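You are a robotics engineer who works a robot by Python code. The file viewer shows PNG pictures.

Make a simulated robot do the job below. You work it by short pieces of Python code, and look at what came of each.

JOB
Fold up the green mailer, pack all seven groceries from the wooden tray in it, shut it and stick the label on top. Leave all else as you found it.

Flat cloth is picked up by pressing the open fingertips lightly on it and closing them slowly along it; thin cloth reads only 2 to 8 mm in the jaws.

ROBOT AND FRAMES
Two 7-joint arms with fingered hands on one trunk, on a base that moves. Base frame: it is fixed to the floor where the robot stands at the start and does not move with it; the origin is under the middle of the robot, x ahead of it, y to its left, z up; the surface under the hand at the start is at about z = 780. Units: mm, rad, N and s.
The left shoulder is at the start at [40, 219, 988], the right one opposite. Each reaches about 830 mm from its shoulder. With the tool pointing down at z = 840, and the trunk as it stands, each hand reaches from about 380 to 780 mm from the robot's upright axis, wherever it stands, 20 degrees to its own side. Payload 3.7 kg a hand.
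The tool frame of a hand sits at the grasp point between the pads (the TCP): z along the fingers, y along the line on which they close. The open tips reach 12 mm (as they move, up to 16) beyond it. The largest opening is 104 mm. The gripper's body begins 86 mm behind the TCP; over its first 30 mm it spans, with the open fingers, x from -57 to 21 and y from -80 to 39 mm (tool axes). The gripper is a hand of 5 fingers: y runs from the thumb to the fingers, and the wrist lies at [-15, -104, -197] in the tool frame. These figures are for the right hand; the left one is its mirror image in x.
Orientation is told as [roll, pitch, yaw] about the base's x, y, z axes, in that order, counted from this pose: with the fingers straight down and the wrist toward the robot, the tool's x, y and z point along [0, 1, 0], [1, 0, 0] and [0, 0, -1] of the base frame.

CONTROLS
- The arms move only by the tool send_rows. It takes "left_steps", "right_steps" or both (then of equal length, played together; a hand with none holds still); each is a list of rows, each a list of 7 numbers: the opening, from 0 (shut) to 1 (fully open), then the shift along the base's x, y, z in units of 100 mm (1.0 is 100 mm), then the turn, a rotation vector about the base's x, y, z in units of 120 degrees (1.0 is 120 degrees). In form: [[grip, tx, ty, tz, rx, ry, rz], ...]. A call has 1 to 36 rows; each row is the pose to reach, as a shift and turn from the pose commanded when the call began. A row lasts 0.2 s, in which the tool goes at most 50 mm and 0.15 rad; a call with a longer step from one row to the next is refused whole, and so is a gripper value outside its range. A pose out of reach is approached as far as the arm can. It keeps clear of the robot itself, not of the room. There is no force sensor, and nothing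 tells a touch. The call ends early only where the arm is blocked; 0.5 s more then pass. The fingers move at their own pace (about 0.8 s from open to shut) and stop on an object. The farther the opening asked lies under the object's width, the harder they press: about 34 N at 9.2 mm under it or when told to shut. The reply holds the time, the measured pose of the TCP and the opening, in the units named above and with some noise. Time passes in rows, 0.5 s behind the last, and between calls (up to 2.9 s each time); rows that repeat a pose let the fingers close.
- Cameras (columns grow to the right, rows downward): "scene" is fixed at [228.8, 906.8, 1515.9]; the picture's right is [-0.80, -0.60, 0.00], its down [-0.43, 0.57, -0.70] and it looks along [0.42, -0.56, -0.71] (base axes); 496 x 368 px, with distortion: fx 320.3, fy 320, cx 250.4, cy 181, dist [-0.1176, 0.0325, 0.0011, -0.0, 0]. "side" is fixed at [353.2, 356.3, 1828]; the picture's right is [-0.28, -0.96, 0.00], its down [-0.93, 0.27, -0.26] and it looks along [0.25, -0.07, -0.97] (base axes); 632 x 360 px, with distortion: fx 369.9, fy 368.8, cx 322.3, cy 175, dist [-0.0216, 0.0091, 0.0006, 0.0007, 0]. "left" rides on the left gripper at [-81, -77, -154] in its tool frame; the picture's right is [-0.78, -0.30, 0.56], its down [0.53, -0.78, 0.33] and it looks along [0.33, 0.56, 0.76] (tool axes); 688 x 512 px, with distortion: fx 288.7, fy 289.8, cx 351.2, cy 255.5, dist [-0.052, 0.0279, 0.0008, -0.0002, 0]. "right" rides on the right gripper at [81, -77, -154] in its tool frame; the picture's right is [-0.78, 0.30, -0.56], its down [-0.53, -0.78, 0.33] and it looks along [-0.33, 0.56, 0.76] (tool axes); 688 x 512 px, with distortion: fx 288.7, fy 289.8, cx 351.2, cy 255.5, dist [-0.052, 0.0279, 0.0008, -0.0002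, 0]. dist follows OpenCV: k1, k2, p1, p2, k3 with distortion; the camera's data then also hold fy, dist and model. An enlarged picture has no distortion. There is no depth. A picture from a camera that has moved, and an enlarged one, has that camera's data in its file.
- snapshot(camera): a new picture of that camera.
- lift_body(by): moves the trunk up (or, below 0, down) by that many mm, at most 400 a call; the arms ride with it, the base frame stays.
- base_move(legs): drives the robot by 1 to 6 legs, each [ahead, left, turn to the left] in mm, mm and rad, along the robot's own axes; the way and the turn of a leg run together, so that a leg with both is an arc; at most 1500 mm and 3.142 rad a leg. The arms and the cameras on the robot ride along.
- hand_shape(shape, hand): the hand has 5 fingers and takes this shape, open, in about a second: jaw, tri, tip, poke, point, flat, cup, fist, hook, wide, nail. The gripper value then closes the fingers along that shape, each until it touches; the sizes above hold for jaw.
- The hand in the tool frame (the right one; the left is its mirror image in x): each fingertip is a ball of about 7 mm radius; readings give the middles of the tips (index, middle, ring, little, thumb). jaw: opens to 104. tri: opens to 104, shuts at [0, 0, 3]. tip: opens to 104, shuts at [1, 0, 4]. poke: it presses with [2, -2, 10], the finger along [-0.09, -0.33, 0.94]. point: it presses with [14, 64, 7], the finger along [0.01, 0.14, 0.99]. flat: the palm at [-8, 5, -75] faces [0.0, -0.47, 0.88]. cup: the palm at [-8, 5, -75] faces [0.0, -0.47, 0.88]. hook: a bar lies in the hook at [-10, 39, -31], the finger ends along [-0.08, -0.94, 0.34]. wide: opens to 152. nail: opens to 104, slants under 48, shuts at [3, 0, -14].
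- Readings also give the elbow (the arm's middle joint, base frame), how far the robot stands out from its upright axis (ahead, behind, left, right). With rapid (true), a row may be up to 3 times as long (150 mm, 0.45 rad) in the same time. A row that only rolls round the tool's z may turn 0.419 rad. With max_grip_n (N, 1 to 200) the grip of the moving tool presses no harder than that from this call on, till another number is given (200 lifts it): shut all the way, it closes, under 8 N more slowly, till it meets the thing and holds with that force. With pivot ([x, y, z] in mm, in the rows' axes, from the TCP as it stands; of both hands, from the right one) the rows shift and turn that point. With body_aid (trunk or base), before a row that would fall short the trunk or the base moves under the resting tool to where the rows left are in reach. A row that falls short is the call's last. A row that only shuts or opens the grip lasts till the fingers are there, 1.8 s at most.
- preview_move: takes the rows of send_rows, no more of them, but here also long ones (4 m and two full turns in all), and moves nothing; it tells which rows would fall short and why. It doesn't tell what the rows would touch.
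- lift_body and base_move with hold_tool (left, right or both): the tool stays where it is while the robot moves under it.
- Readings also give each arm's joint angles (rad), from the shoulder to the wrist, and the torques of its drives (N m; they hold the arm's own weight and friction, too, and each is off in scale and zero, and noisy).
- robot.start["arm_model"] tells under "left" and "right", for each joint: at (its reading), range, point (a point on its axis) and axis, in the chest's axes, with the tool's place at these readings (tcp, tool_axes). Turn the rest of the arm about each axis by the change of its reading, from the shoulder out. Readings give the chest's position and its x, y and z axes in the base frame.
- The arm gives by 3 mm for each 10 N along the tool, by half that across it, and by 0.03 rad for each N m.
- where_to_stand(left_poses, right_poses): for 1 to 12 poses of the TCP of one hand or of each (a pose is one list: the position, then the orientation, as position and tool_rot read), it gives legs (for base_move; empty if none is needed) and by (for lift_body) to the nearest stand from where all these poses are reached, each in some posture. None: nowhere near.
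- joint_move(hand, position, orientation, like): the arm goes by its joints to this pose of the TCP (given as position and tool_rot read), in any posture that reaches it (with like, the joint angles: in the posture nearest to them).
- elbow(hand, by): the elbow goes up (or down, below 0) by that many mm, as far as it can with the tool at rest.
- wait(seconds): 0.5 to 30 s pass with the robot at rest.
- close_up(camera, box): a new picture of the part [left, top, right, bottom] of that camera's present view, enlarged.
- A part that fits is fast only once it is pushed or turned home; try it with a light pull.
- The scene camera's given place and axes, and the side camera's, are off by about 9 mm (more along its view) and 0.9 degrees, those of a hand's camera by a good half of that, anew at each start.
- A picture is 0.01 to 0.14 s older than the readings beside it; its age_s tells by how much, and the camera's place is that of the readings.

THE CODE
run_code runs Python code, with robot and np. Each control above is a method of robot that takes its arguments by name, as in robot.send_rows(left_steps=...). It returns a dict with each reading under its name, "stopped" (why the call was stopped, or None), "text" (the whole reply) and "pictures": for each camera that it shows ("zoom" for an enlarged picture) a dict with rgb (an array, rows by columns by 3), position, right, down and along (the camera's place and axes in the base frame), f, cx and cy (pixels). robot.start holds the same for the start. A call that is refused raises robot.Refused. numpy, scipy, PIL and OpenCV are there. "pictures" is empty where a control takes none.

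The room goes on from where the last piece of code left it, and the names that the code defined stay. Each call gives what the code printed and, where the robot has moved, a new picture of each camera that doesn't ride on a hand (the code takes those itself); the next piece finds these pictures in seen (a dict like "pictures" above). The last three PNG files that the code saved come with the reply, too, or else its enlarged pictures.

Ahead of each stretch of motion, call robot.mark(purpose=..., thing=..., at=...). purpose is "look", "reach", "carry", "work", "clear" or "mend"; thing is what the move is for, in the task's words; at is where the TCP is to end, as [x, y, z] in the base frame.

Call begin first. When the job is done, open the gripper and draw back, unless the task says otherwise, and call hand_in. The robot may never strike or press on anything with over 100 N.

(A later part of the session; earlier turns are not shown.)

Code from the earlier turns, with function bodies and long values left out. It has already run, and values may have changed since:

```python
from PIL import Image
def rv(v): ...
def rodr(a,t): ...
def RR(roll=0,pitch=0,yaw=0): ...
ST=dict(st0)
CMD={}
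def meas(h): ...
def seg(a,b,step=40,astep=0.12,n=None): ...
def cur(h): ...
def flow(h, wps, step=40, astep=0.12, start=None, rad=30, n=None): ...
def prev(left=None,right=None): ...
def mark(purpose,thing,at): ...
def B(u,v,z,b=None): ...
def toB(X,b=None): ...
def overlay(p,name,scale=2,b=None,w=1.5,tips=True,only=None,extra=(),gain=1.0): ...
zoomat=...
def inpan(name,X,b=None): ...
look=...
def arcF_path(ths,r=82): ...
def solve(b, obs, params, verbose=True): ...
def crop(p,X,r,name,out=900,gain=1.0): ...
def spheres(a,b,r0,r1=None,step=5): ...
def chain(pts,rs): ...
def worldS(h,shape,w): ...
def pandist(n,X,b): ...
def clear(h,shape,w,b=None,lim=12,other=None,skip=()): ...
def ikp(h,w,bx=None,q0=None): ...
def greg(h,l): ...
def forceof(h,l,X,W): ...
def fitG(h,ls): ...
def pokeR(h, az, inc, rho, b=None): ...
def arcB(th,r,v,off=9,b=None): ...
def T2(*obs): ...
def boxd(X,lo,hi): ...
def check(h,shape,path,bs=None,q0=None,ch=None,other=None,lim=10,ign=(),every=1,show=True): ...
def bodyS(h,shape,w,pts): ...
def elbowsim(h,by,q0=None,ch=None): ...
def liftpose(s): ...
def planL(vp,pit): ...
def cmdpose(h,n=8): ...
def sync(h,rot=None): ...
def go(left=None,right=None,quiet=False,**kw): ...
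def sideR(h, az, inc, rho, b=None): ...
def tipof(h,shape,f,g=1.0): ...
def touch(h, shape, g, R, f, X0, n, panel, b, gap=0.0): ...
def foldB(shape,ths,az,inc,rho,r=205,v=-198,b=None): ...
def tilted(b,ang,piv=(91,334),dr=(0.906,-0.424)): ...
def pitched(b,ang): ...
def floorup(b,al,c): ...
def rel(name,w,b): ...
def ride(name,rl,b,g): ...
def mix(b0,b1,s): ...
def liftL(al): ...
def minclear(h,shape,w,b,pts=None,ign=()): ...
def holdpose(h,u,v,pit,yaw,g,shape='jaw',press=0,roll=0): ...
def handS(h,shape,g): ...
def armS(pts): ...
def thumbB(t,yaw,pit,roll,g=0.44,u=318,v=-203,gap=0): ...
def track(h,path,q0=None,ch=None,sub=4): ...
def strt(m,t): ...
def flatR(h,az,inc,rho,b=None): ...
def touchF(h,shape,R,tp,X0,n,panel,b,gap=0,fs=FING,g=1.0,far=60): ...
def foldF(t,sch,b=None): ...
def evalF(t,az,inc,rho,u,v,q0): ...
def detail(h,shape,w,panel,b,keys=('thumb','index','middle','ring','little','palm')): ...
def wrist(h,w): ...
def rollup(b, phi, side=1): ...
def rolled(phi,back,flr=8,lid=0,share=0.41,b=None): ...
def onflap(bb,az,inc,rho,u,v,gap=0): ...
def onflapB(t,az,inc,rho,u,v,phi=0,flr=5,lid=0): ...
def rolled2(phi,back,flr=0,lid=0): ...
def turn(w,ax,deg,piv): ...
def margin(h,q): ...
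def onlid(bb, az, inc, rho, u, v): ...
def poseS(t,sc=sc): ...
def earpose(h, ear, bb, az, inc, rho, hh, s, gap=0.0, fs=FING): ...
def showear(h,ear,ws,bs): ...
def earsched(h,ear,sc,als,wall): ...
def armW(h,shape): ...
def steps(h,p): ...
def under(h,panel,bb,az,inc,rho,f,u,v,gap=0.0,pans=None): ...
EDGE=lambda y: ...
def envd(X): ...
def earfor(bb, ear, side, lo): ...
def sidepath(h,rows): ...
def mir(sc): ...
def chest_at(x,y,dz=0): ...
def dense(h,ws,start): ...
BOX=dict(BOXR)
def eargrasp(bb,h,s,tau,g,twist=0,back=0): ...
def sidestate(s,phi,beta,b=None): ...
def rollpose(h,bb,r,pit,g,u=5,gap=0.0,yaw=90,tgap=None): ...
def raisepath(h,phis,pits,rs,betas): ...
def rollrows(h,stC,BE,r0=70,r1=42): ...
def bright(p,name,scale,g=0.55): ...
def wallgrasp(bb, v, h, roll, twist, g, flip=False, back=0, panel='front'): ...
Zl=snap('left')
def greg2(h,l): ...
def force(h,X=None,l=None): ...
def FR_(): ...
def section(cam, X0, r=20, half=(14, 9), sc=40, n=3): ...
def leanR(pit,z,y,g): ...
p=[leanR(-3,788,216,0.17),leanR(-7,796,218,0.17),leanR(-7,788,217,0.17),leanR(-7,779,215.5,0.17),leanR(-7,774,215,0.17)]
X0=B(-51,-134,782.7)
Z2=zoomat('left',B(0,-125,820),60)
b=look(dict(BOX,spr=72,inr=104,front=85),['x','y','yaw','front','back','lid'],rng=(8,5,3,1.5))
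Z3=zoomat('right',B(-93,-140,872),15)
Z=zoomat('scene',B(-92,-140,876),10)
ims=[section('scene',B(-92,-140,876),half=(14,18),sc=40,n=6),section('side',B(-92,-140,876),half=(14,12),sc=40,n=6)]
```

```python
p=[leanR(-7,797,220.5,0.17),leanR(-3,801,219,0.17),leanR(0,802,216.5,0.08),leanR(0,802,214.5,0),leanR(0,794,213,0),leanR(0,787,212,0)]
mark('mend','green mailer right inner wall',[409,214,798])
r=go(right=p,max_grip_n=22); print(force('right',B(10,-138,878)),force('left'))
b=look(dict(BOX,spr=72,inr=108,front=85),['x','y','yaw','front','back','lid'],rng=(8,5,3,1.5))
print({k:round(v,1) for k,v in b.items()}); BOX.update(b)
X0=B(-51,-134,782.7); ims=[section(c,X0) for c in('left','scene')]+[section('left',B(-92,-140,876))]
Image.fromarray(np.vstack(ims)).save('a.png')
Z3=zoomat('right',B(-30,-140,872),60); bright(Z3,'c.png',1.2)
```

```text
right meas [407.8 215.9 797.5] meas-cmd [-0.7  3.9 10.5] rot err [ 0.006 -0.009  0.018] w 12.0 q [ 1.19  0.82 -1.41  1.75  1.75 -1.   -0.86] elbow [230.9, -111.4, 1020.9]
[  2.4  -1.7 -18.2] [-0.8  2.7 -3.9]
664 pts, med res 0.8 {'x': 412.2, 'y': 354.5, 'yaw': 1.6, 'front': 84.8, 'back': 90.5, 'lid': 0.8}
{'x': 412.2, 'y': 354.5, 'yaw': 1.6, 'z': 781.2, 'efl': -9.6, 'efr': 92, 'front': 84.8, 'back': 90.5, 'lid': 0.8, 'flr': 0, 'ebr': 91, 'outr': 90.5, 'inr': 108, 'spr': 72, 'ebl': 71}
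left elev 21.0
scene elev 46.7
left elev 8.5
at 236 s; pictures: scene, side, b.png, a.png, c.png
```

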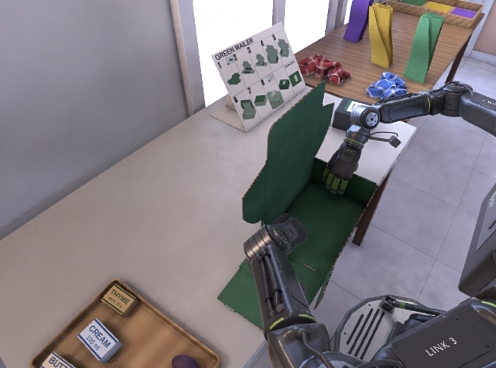

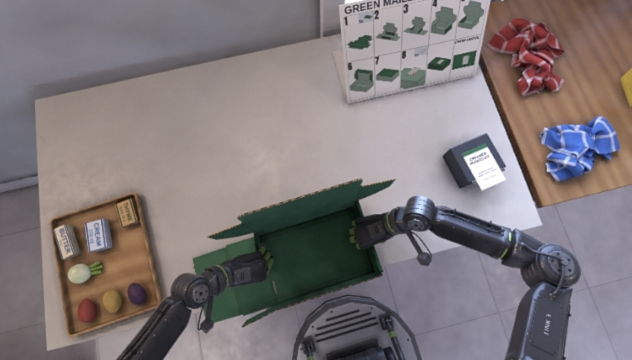

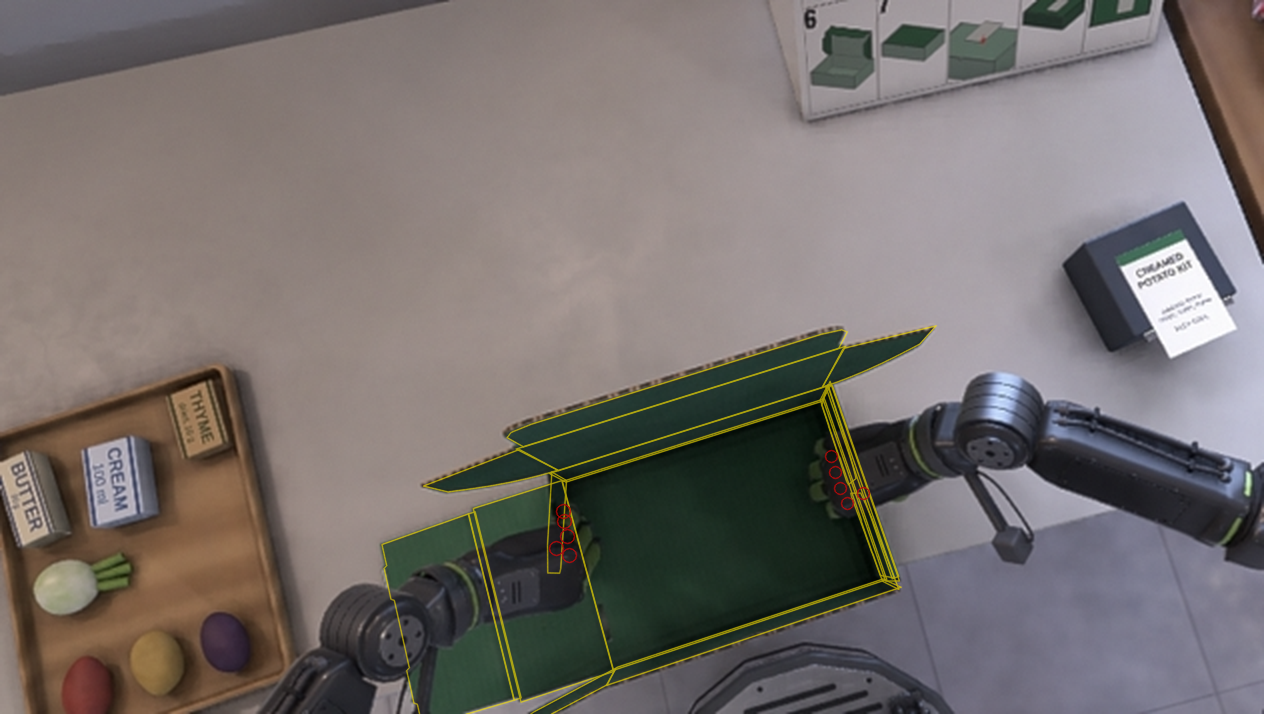

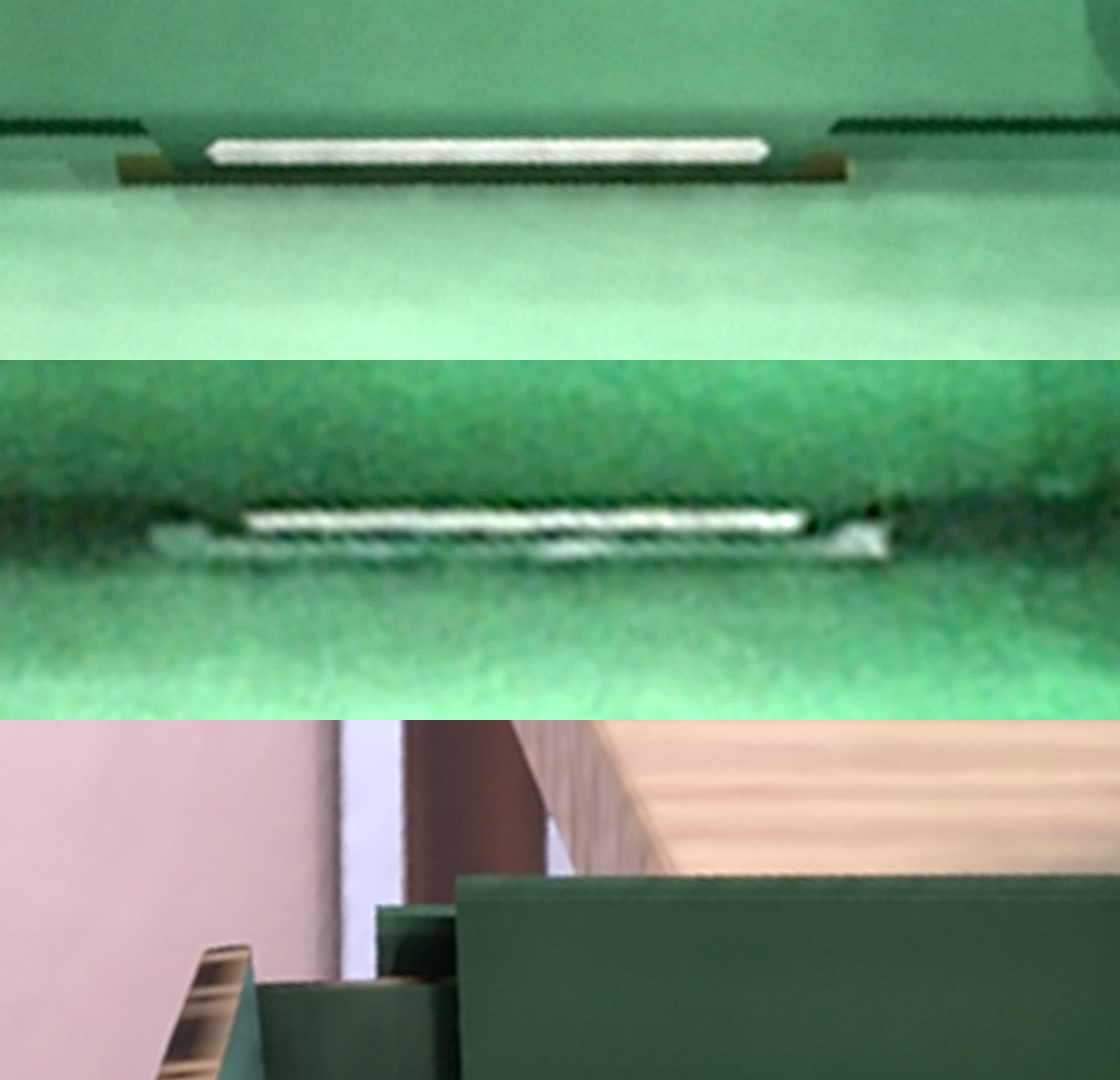

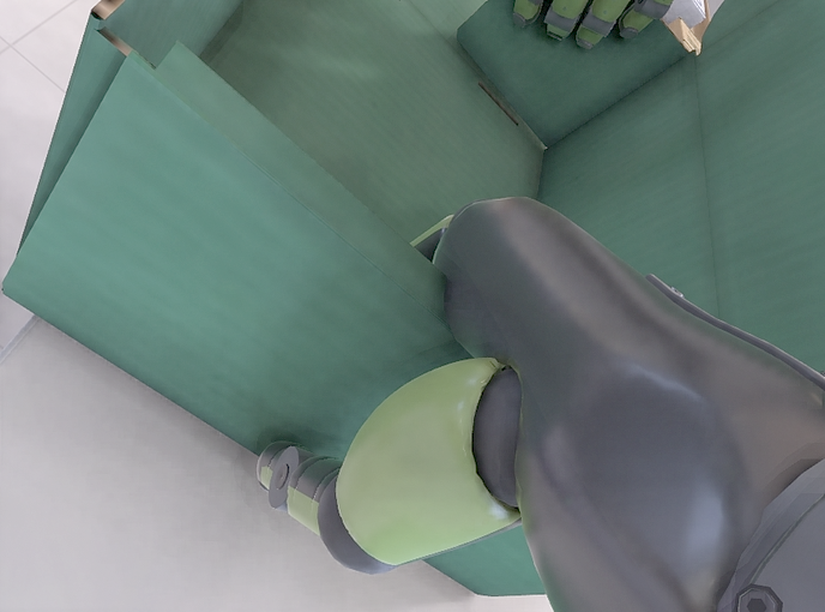

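```python
BOX['ebl']=76
Rf=rv([0,0,np.radians(BOX['yaw'])])@rodr(np.array([1.,0,0]),np.radians(-15))@RR(0,0,180)
print(Rf.round(2), wallgrasp(dict(BOX,front=90),50,66,15,0,0,True)[1].round(2))
def placeon(h,R,g,P0,d,pans,b,keys=None,gap=0):
    S=handS(h,'jaw',g); A=np.vstack([S[k] for k in (keys or ['thumb','index','middle','ring','little'])])
    for k in np.arange(-40,60,0.25):
        X=P0+d*k+A[:,:3]@R.T
        if min((pandist(p,X,b)-A[:,3]).min() for p in pans)<=gap: return (P0+d*k,R,g)
U=B(1,0,0)-B(0,0,0); V=B(0,1,0)-B(0,0,0); ZZ=np.array([0,0,1.])
wf0=placeon('left',Rf,0,B(-130,-85,864),U,['front'],BOX); wf1=placeon('left',Rf,0,B(-130,-85,864),U,['front'],dict(BOX,front=90.5))
print(toB(wf0[0]),toB(wf1[0]))
for v in (-134,-136,-138,-140):
    wt=placeon('left',Rf,0,B(-72,v,890),-ZZ,['spr','inr'],BOX); print(v,toB(wt[0]).round(1),detail('left','jaw',wt,'spr',BOX,keys=('thumb','index','middle')))
wt=placeon('left',Rf,0,B(-72,-138,890),-ZZ,['spr','inr'],BOX)
Lw=cur('left'); sh=lambda w,d,g=None:(w[0]+np.array(d,float),w[1],w[2] if g is None else g)
w0=sh(Lw,(0,0,2),0.2); w0b=sh(Lw,(0,0,4),0.4); w1=(w0b[0]-66*Lw[1][:,2]+np.array([0,0,6]),Lw[1],0.4)
w2=sh(wf0,-10*U+45*ZZ); w3=sh(wf0,-8*U); mid=seg(w1,w2,n=2)[0]; mid=(mid[0]+np.array([0,0,10]),mid[1],0.1)
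pL=[w0,w0b]+flow('left',[w1,mid,w2,w3],start=w0b,step=40,astep=0.13,rad=20)+seg(w3,sh(wf1,6*U),n=3)
pT=flow('left',[sh(wf1,-3*U),sh(wf1,-3*U+36*ZZ),sh(wt,12*ZZ),wt],start=pL[-1],step=25,rad=14)
oth=armW('right','jaw'); 
tr=check('left','jaw',pL+pT,BOX,other=oth); steps('left',pL+pT); prev(left=pL+pT)
```

```text
[[ 0.03 -1.    0.01]
 [-0.97 -0.03 -0.26]
 [ 0.26 -0.   -0.97]] [[ 0.03 -1.    0.01]
 [-0.97 -0.03 -0.26]
 [ 0.26 -0.   -0.97]]
[-127.75  -85.    864.  ] [-118.5  -85.   864. ]
-134 [ -72. -134.  888.] [('thumb', np.float64(-0.1), 18, 19, [-64.0, -246.0, -8.0]), ('index', np.float64(1.3), 19, 20, [-79.0, -251.0, -4.0]), ('middle', np.float64(4.7), 20, 21, [-79.0, -237.0, -13.0])]
-136 [ -72.  -136.   888.2] [('thumb', np.float64(0.1), 18, 19, [-64.0, -245.0, -9.0]), ('index', np.float64(-0.0), 19, 20, [-79.0, -249.0, -5.0]), ('middle', np.float64(5.6), 20, 21, [-79.0, -235.0, -14.0])]
-138 [ -72.  -138.   889.5] [('thumb', np.float64(1.7), 18, 19, [-64.0, -243.0, -11.0]), ('index', np.float64(-0.1), 19, 20, [-79.0, -248.0, -7.0]), ('middle', np.float64(7.6), 20, 21, [-79.0, -233.0, -16.0])]
-140 [ -72. -140.  890.] [('thumb', np.float64(2.8), 18, 19, [-64.0, -241.0, -12.0]), ('index', np.float64(-0.1), 19, 20, [-79.0, -246.0, -8.0]), ('middle', np.float64(9.1), 20, 21, [-79.0, -231.0, -17.0])]
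left 25 rows; maxerr 0.0 margin [1.03 0.38 0.46 0.52 0.38 0.59 0.89] elbow z min 1128 end q [ 1.69 -0.02 -1.82  1.23  2.47 -1.41 -2.11] 
    [((-7.7, 18), ('thumb', 'front')), ((-0.1, 24), ('index', 'spr')), ((0.8, 24), ('index', 'inr')), ((1.7, 24), ('thumb', 'spr')), ((2.8, 24), ('thumb', 'inr')), ((4.0, 24), ('thumb', 'outr')), ((4.6, 24), ('index', 'outr')), ((5.8, 24), ('index', 'efr')), ((6.3, 0), ('thumb', 'ebl')), ((6.6, 24), ('thumb', 'efr')), ((6.8, 18), ('middle', 'front')), ((7.0, 18), ('ring', 'front'))]
steps [2, 2, 23, 38, 29, 27, 27, 27, 27, 27, 27, 27, 27, 27, 32, 15, 8, 8, 8, 13, 22, 22, 23, 22, 9] [0.0, 0.0, 0.0, 0.0, 0.11, 0.12, 0.12, 0.12, 0.12, 0.12, 0.12, 0.12, 0.12, 0.12, 0.05, 0.0, 0.0, 0.0, 0.0, 0.0, 0.0, 0.0, 0.0, 0.0, 0.0]
every row is in reach
at 236 s; pictures: scene, side
```

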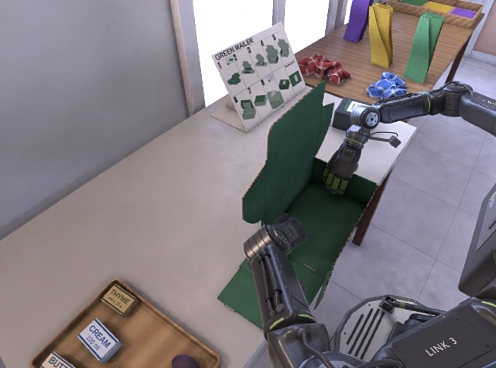

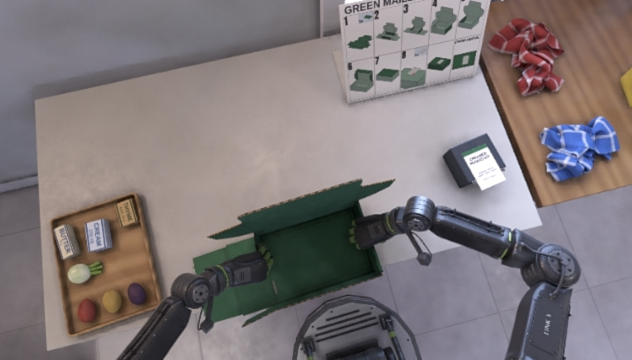

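```python
mark('reach','green mailer front wall',w3[0])
go(left=pL[:-3]); print(force('right',B(10,-138,878)),force('left'))
b=look(dict(BOX),['x','y','yaw','front','back','lid'],rng=(8,5,3,1.5))
print({k:round(v,1) for k,v in b.items()})
bright(Zl,'c.png',1.5)
```

```text
left meas [279.4 265.5 864.3] meas-cmd [ 0.6 -0.4  0.3] rot err [-0.001  0.022  0.003] w 0.0 q [ 1.66  0.2  -1.83  1.65  2.38 -1.24 -1.98] elbow [330.6, 587.0, 1126.2]
[  3.5  -2.9 -19.1] [-0.3 -0.2  0.5]
567 pts, med res 0.6 {'x': 412.0, 'y': 354.9, 'yaw': 1.4, 'front': 84.1, 'back': 90.0, 'lid': 1.3}
{'x': 412.0, 'y': 354.9, 'yaw': 1.4, 'z': 781.2, 'efl': -9.6, 'efr': 92, 'front': 84.1, 'back': 90.0, 'lid': 1.3, 'flr': 0, 'ebr': 91, 'outr': 90.5, 'inr': 108, 'spr': 72, 'ebl': 76}
at 241 s; pictures: scene, side, a.png, b.png, c.png
```

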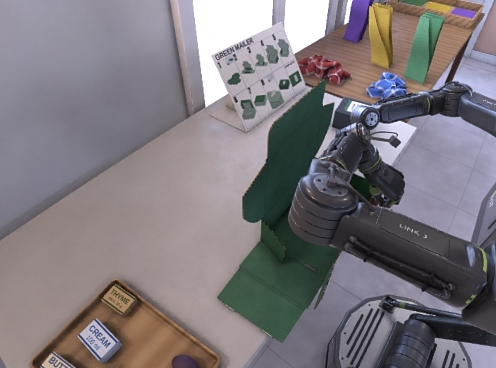

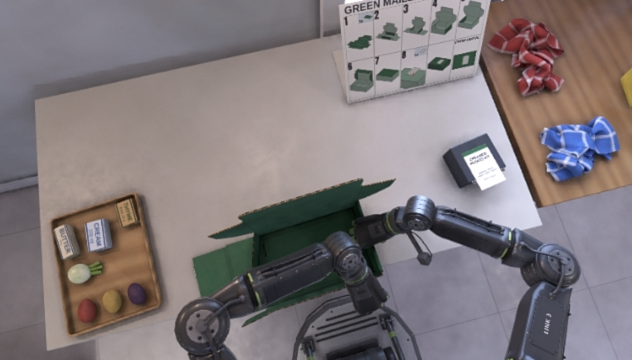

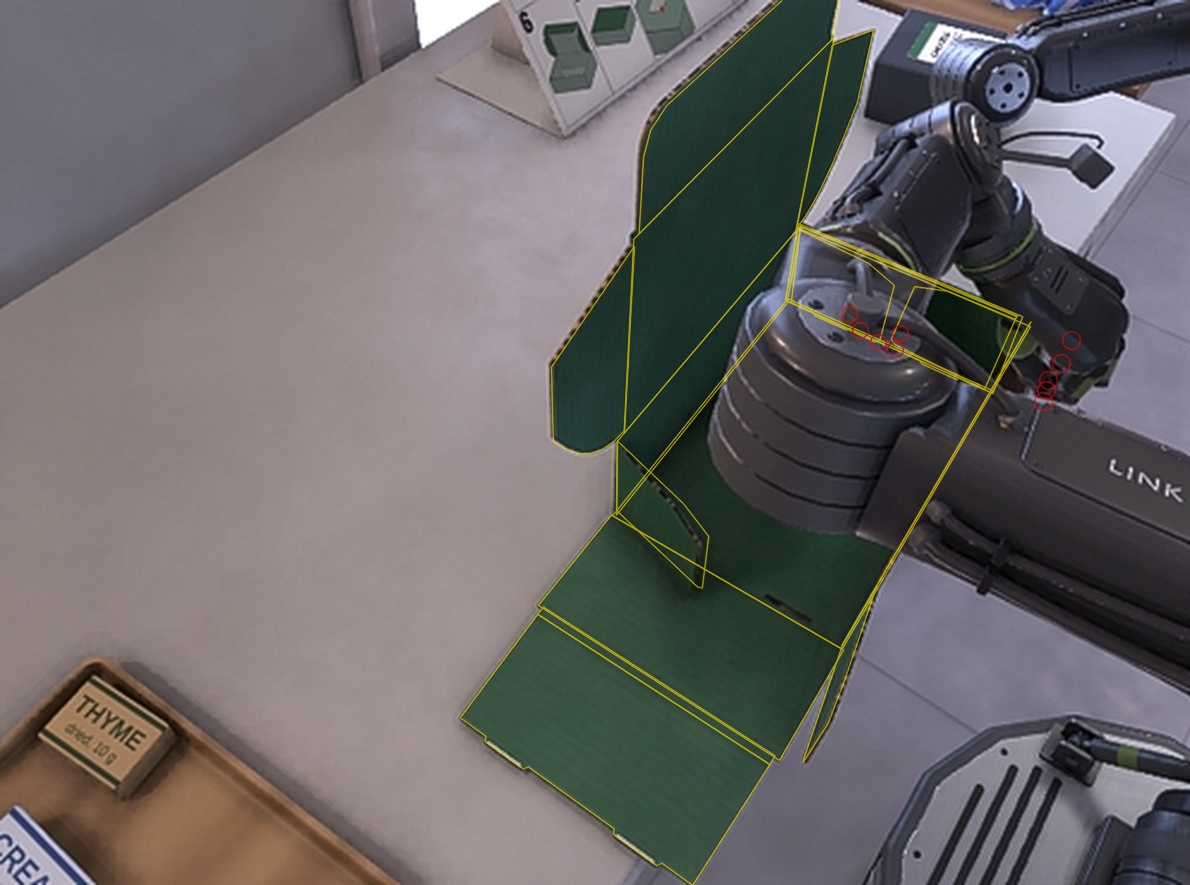

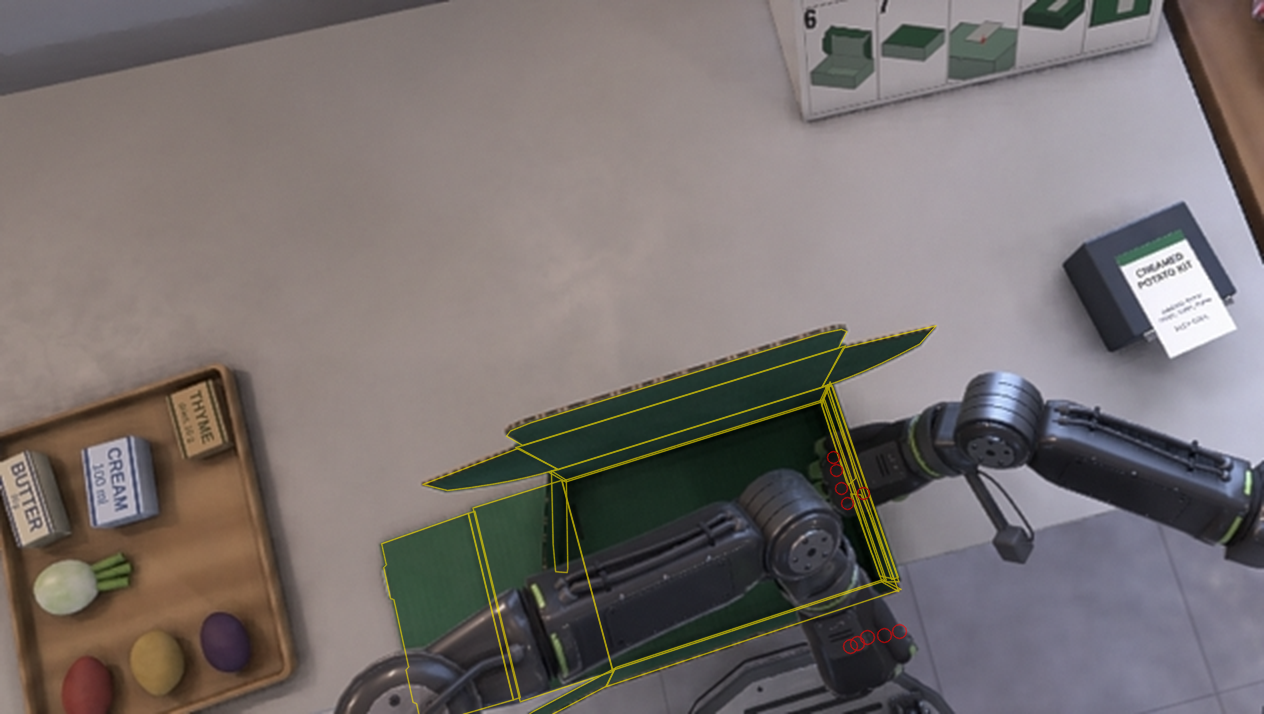

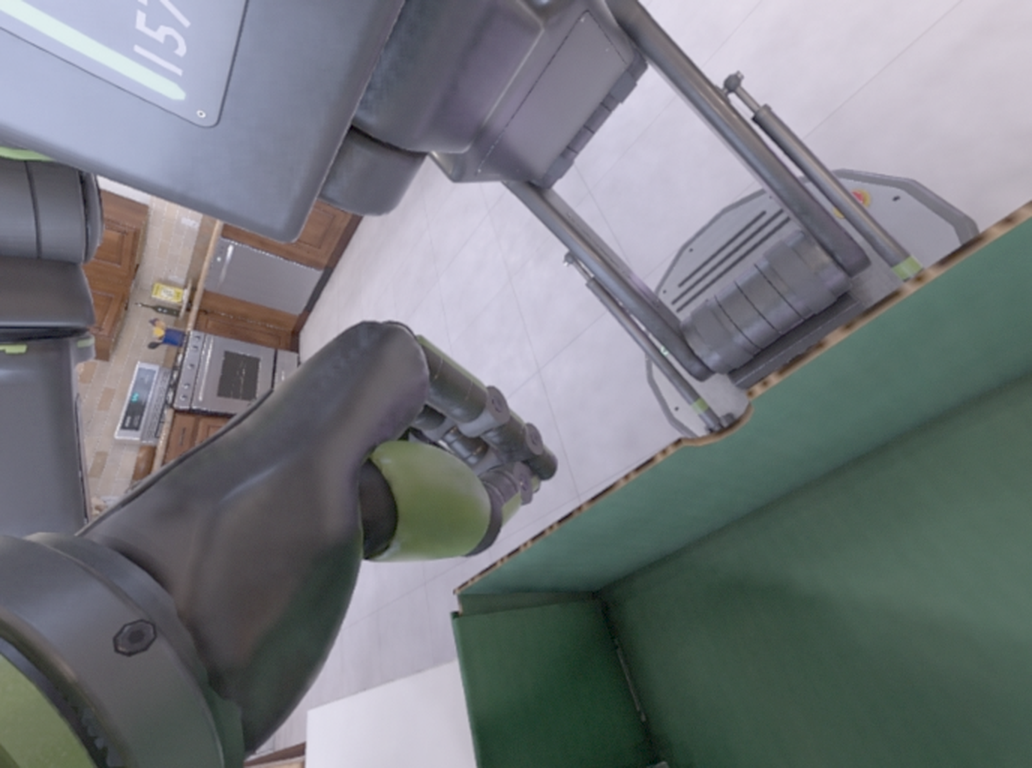

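```python
BOX.update(b); CMD['left']=(CMD['left'][0],meas('left')[1])
wt=placeon('left',Rf,0,B(-70,-137,890),-ZZ,['spr','inr'],BOX)
pP=seg(cur('left'),sh(wf1,6*U),n=4)
mark('work','green mailer front wall',pP[-1][0])
go(left=pP); print(force('right',B(10,-138,878)),force('left'))
b=look(dict(BOX,front=89),['x','y','yaw','front','back','lid'],rng=(8,5,3,1.5))
print({k:round(v,1) for k,v in b.items()})
Z3=zoomat('right',B(-70,-140,860),45); bright(Z3,'c.png',1.2)
```

```text
left meas [301.2 267.8 864.1] meas-cmd [-0.8  1.3  0.1] rot err [-0.005 -0.002 -0.003] w 0.0 q [ 1.66  0.19 -1.82  1.58  2.37 -1.28 -2.02] elbow [330.0, 584.4, 1124.9]
[  2.5  -2.6 -18.9] [ 4.2 -0.3  0. ]
556 pts, med res 0.7 {'x': 411.7, 'y': 355.0, 'yaw': 1.4, 'front': 87.0, 'back': 89.8, 'lid': 1.5}
{'x': 411.7, 'y': 355.0, 'yaw': 1.4, 'z': 781.2, 'efl': -9.6, 'efr': 92, 'front': 87.0, 'back': 89.8, 'lid': 1.5, 'flr': 0, 'ebr': 91, 'outr': 90.5, 'inr': 108, 'spr': 72, 'ebl': 76}
at 244 s; pictures: scene, side, a.png, b.png, c.png
```

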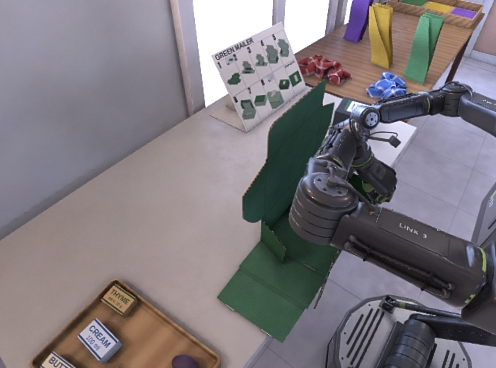

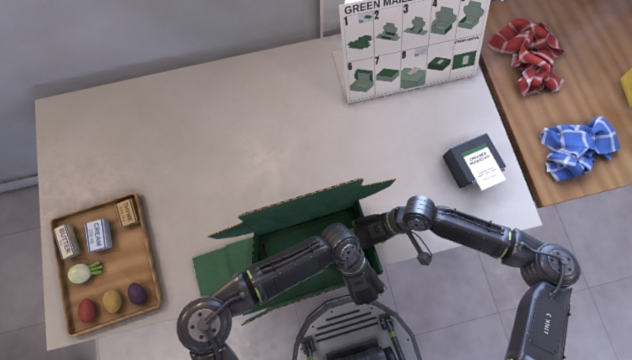

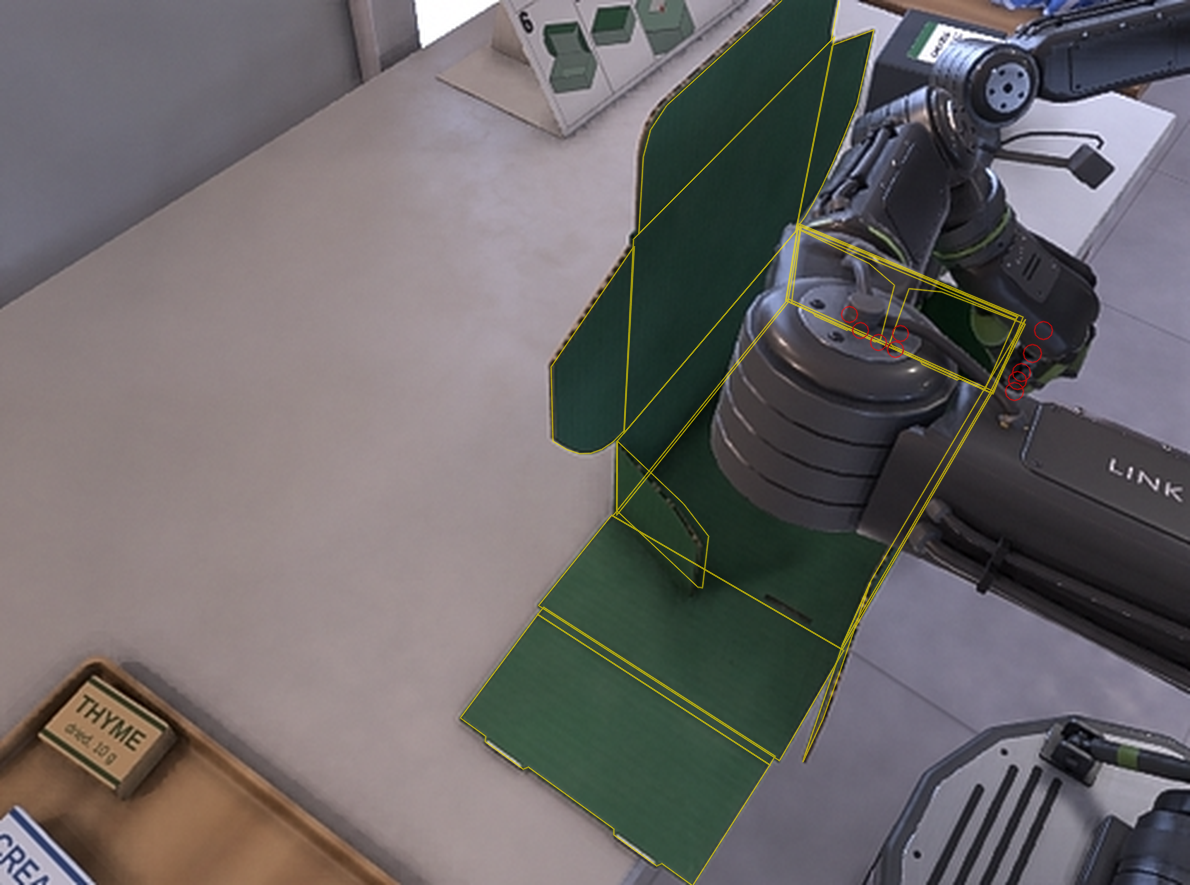

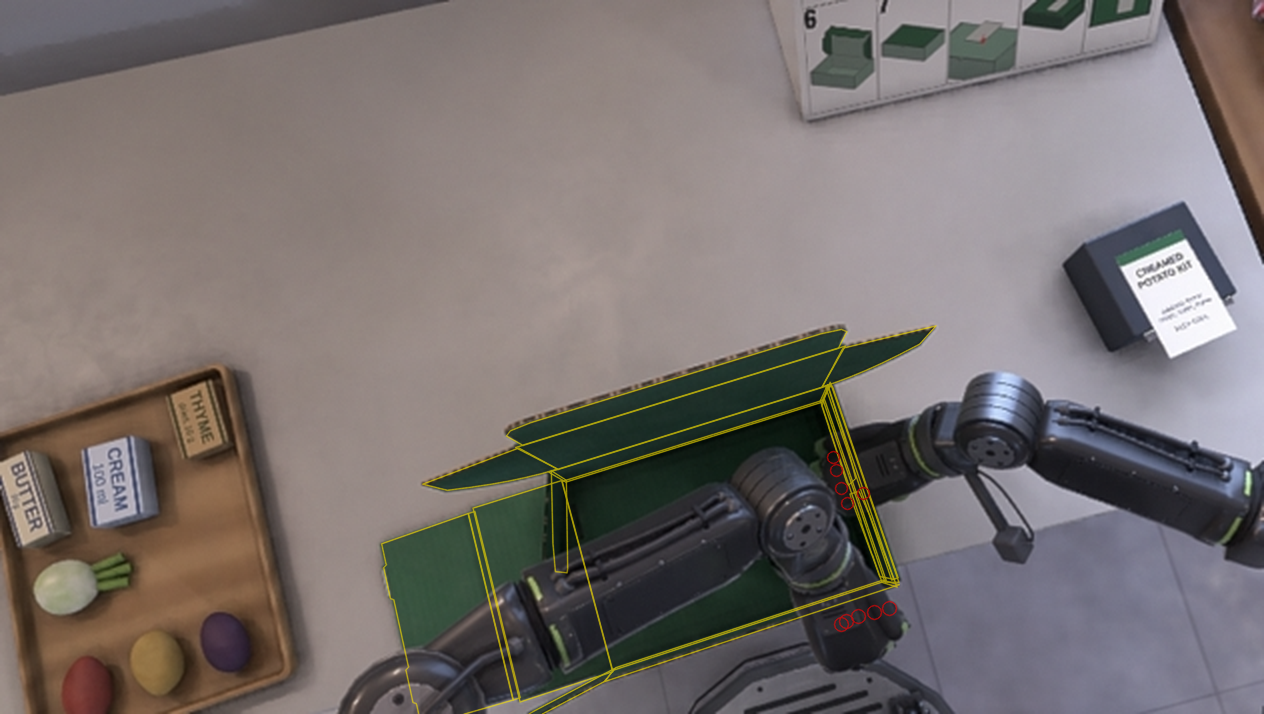

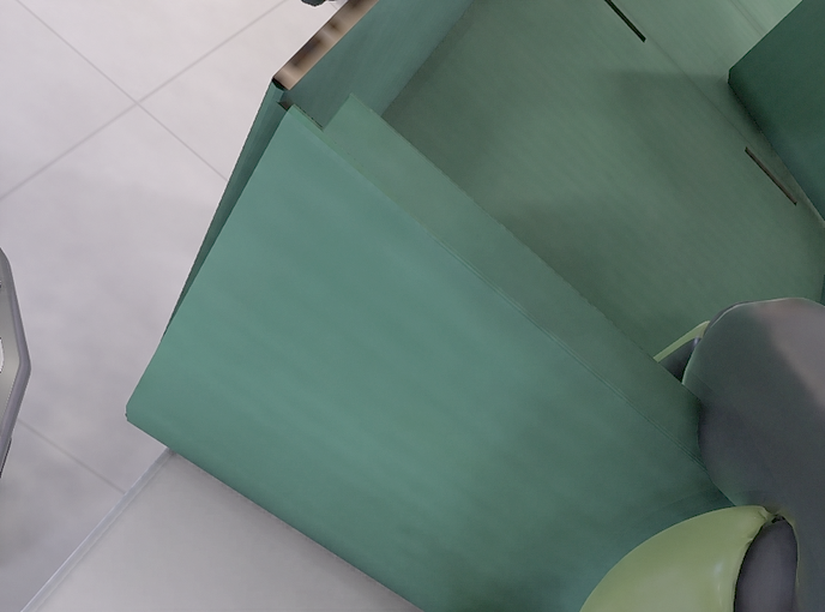

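```python
wA=sh(cur('left'),5.5*U)
pT=[wA]+flow('left',[sh(wA,-5*U),sh(wA,-4*U+38*ZZ),sh(wt,12*ZZ),sh(wt,-2*ZZ)],start=wA,step=25,rad=12)
check('left','jaw',pT,dict(BOX,front=89.5),other=armW('right','jaw'))
mark('reach','green mailer right inner wall',wt[0])
go(left=pT); print(force('right',B(10,-138,878)),force('left'),ST['left_fingertips'])
b=look(dict(BOX,front=89),['x','y','yaw','front','back','lid'],rng=(8,5,3,1.5))
print({k:round(v,1) for k,v in b.items()})
Z3=zoomat('right',B(-70,-140,875),35); bright(Z3,'c.png',1.2)
bright(Zl,'a.png',1.5)
```

```text
left 7 rows; maxerr 0.0 margin [1.26 0.4  0.75 0.93 0.43 0.56 0.91] elbow z min 1124 end q [ 1.66 -0.   -1.77  1.24  2.42 -1.44 -2.09] 
    [((-7.9, 0), ('thumb', 'front')), ((-1.7, 6), ('index', 'spr')), ((-1.4, 6), ('index', 'inr')), ((-1.0, 6), ('thumb', 'spr')), ((0.2, 6), ('thumb', 'inr')), ((1.8, 6), ('thumb', 'outr')), ((3.6, 6), ('index', 'outr')), ((4.9, 6), ('middle', 'outr')), ((5.0, 6), ('middle', 'spr')), ((5.3, 6), ('index', 'efr')), ((6.6, 6), ('wrist', 'tuck')), ((6.8, 6), ('thumb', 'efr'))]
left meas [345.8 215.8 886.5] meas-cmd [ 0.4 -0.5 -0.5] rot err [-0.003 -0.    -0.003] w 0.0 q [ 1.62  0.   -1.72  1.24  2.36 -1.46 -2.06] elbow [329.0, 524.6, 1116.0]
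[  3.3  -3.1 -18.7] [-0.6 -1.1 -1. ] [[-8.4, -1.5, 1.5], [10.7, 0.7, 2.1], [27.5, 4.2, -0.4], [43.0, 3.8, -11.9], [-0.2, 12.6, -2.9]]
385 pts, med res 0.66 {'x': 412.5, 'y': 354.8, 'yaw': 1.2, 'front': 86.6, 'back': 90.0, 'lid': 1.3}
{'x': 412.5, 'y': 354.8, 'yaw': 1.2, 'z': 781.2, 'efl': -9.6, 'efr': 92, 'front': 86.6, 'back': 90.0, 'lid': 1.3, 'flr': 0, 'ebr': 91, 'outr': 90.5, 'inr': 108, 'spr': 72, 'ebl': 76}
at 248 s; pictures: scene, side, b.png, c.png, a.png
```

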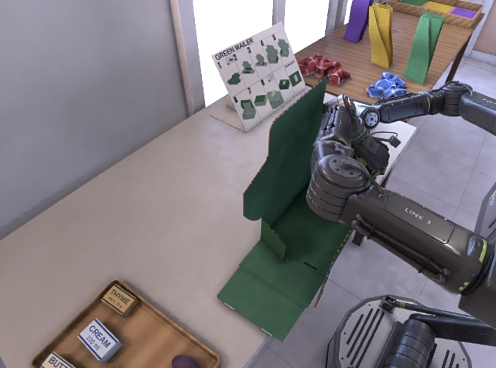

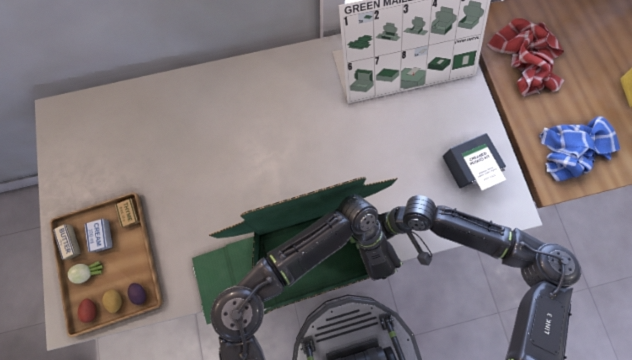

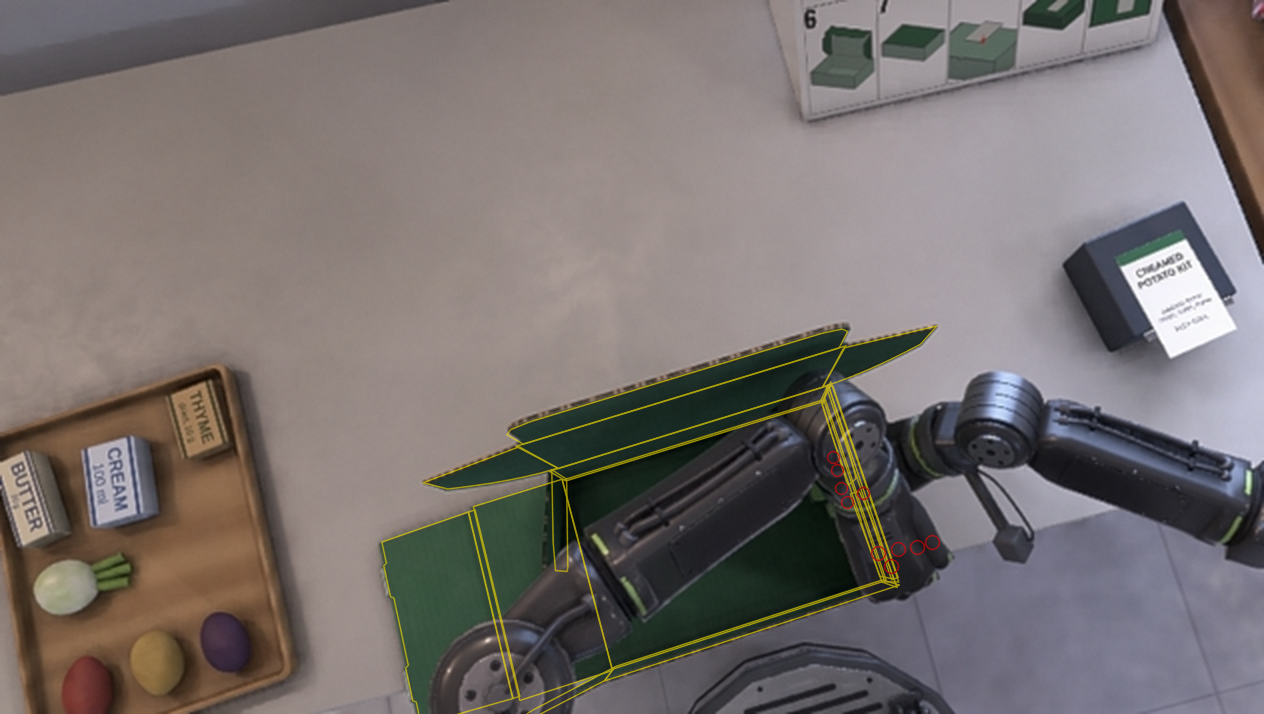

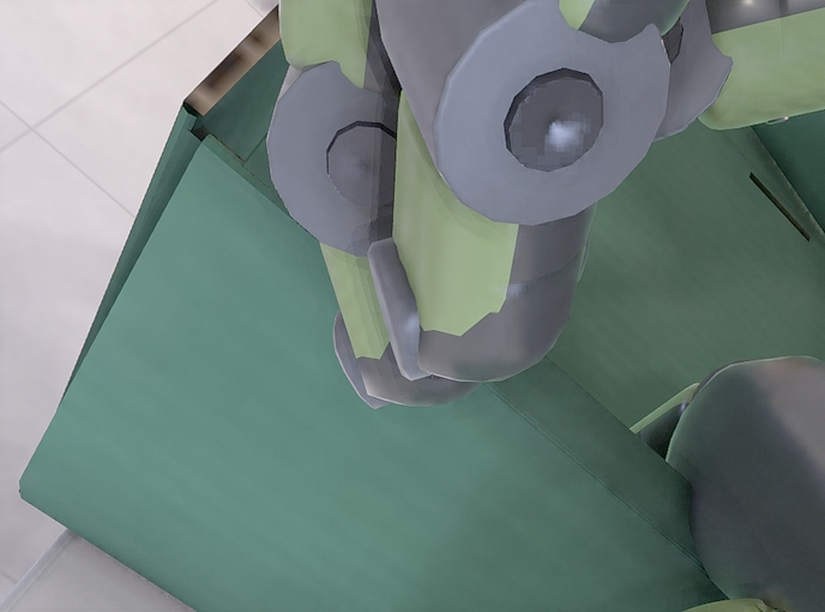

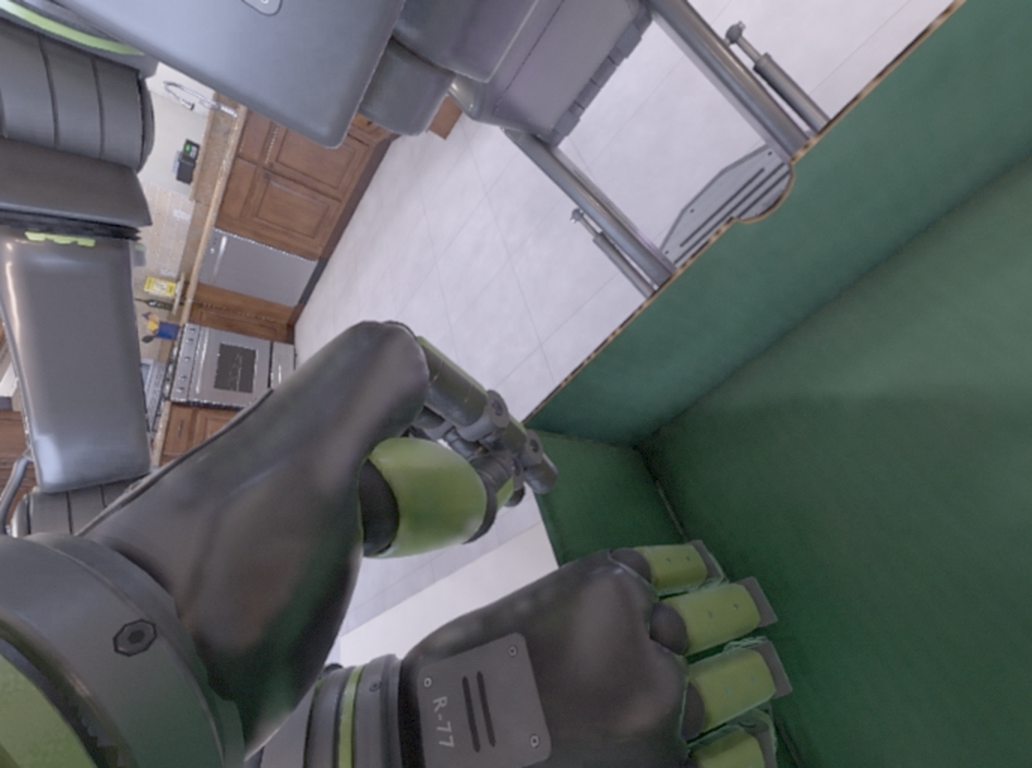

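```python
BOX.update(b)
best=None
for s in(1,-1):
    R=rv([0,0,s*np.radians(11)])@Rf; d=(R@(tipof('left','jaw','thumb',.12)-tipof('left','jaw','index',.12)))
    if best is None or abs(d@V)<best[0]: best=(abs(d@V),R,d)
Rp=best[1]; print(best[2])
midt=(tipof('left','jaw','thumb',.12)+tipof('left','jaw','index',.12))/2
wp=placeon('left',Rp,0.12,B(-70,-137.5,890)-Rp@midt,-ZZ,['spr','inr'],BOX); print(toB(wp[0]),detail('left','jaw',wp,'spr',BOX,keys=('thumb','index','middle')))
p=[sh(cur('left'),6*ZZ,0.12),sh(wp,3*ZZ),sh(wp,3*ZZ),sh(wp,-4*ZZ),sh(wp,-13*ZZ),sh(wp,-22*ZZ)]
p[0]=(p[0][0],seg(cur('left'),wp,n=2)[0][1],0.12)
check('left','jaw',p[:4],BOX,other=armW('right','jaw'))
mark('work','green mailer right inner wall',wp[0])
Rr=cur('right')
go(left=p,right=[Rr]*4+[sh(Rr,-2*ZZ),sh(Rr,-4*ZZ)]); print(force('right',B(10,-138,878)),force('left',B(-70,-137,878)),ST['left_fingertips'])
X0=B(-51,-134,782.7); ims=[section(c,X0) for c in('left',)]
Image.fromarray(np.vstack(ims)).save('b.png')
Z3=zoomat('right',B(-70,-140,875),35); bright(Z3,'c.png',1.2)
Z=zoomat('left',B(-60,-137,840),50); bright(Z,'a.png',1.5)
```

```text
[27.79205417  0.5241848   2.5188401 ]
[ -70.09095458 -139.58185765  889.79128643] [('thumb', np.float64(1.8), 18, 19, [-56.0, -244.0, -11.0]), ('index', np.float64(-0.1), 19, 20, [-84.0, -244.0, -8.0]), ('middle', np.float64(10.1), 19, 20, [-81.0, -229.0, -17.0])]
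left 4 rows; maxerr 0.0 margin [1.33 0.44 0.83 1.18 0.49 0.61 1.03] elbow z min 1121 end q [ 1.63  0.07 -1.73  1.33  2.36 -1.31 -1.9 ] 
    [((-3.9, 3), ('index', 'spr')), ((-2.8, 3), ('index', 'inr')), ((-2.1, 3), ('thumb', 'spr')), ((-0.9, 3), ('thumb', 'inr')), ((-0.8, 3), ('index', 'outr')), ((0.8, 3), ('thumb', 'outr')), ((2.2, 3), ('index', 'efr')), ((4.1, 3), ('thumb', 'efr')), ((6.8, 3), ('middle', 'outr')), ((7.3, 3), ('middle', 'spr')), ((12.5, 3), ('thumb', 'o_palm')), ((22.2, 0), ('fore', 'tuck'))]
left meas [342.9 213.8 880.2] meas-cmd [-2.4  0.1 12.4] rot err [-0.01  -0.007  0.   ] w 5.1 q [ 1.63  0.07 -1.75  1.35  2.36 -1.28 -1.9 ] elbow [333.6, 545.0, 1117.9]
right meas [409.4 214.4 794.3] meas-cmd [ 0.9  2.4 11.3] rot err [ 0.002 -0.014  0.019] w 11.3 q [ 1.2   0.81 -1.43  1.74  1.75 -0.98 -0.87] elbow [230.7, -111.4, 1022.3]
[  1.2   0.1 -18.9] [  4.7   0.1 -25.8] [[-5.3, -4.9, -4.1], [10.7, -1.8, -2.1], [27.6, 14.5, -0.3], [43.0, 15.2, -12.4], [1.2, 14.9, -8.6]]
left elev 60.3
at 252 s; pictures: scene, side, b.png, c.png, a.png
```

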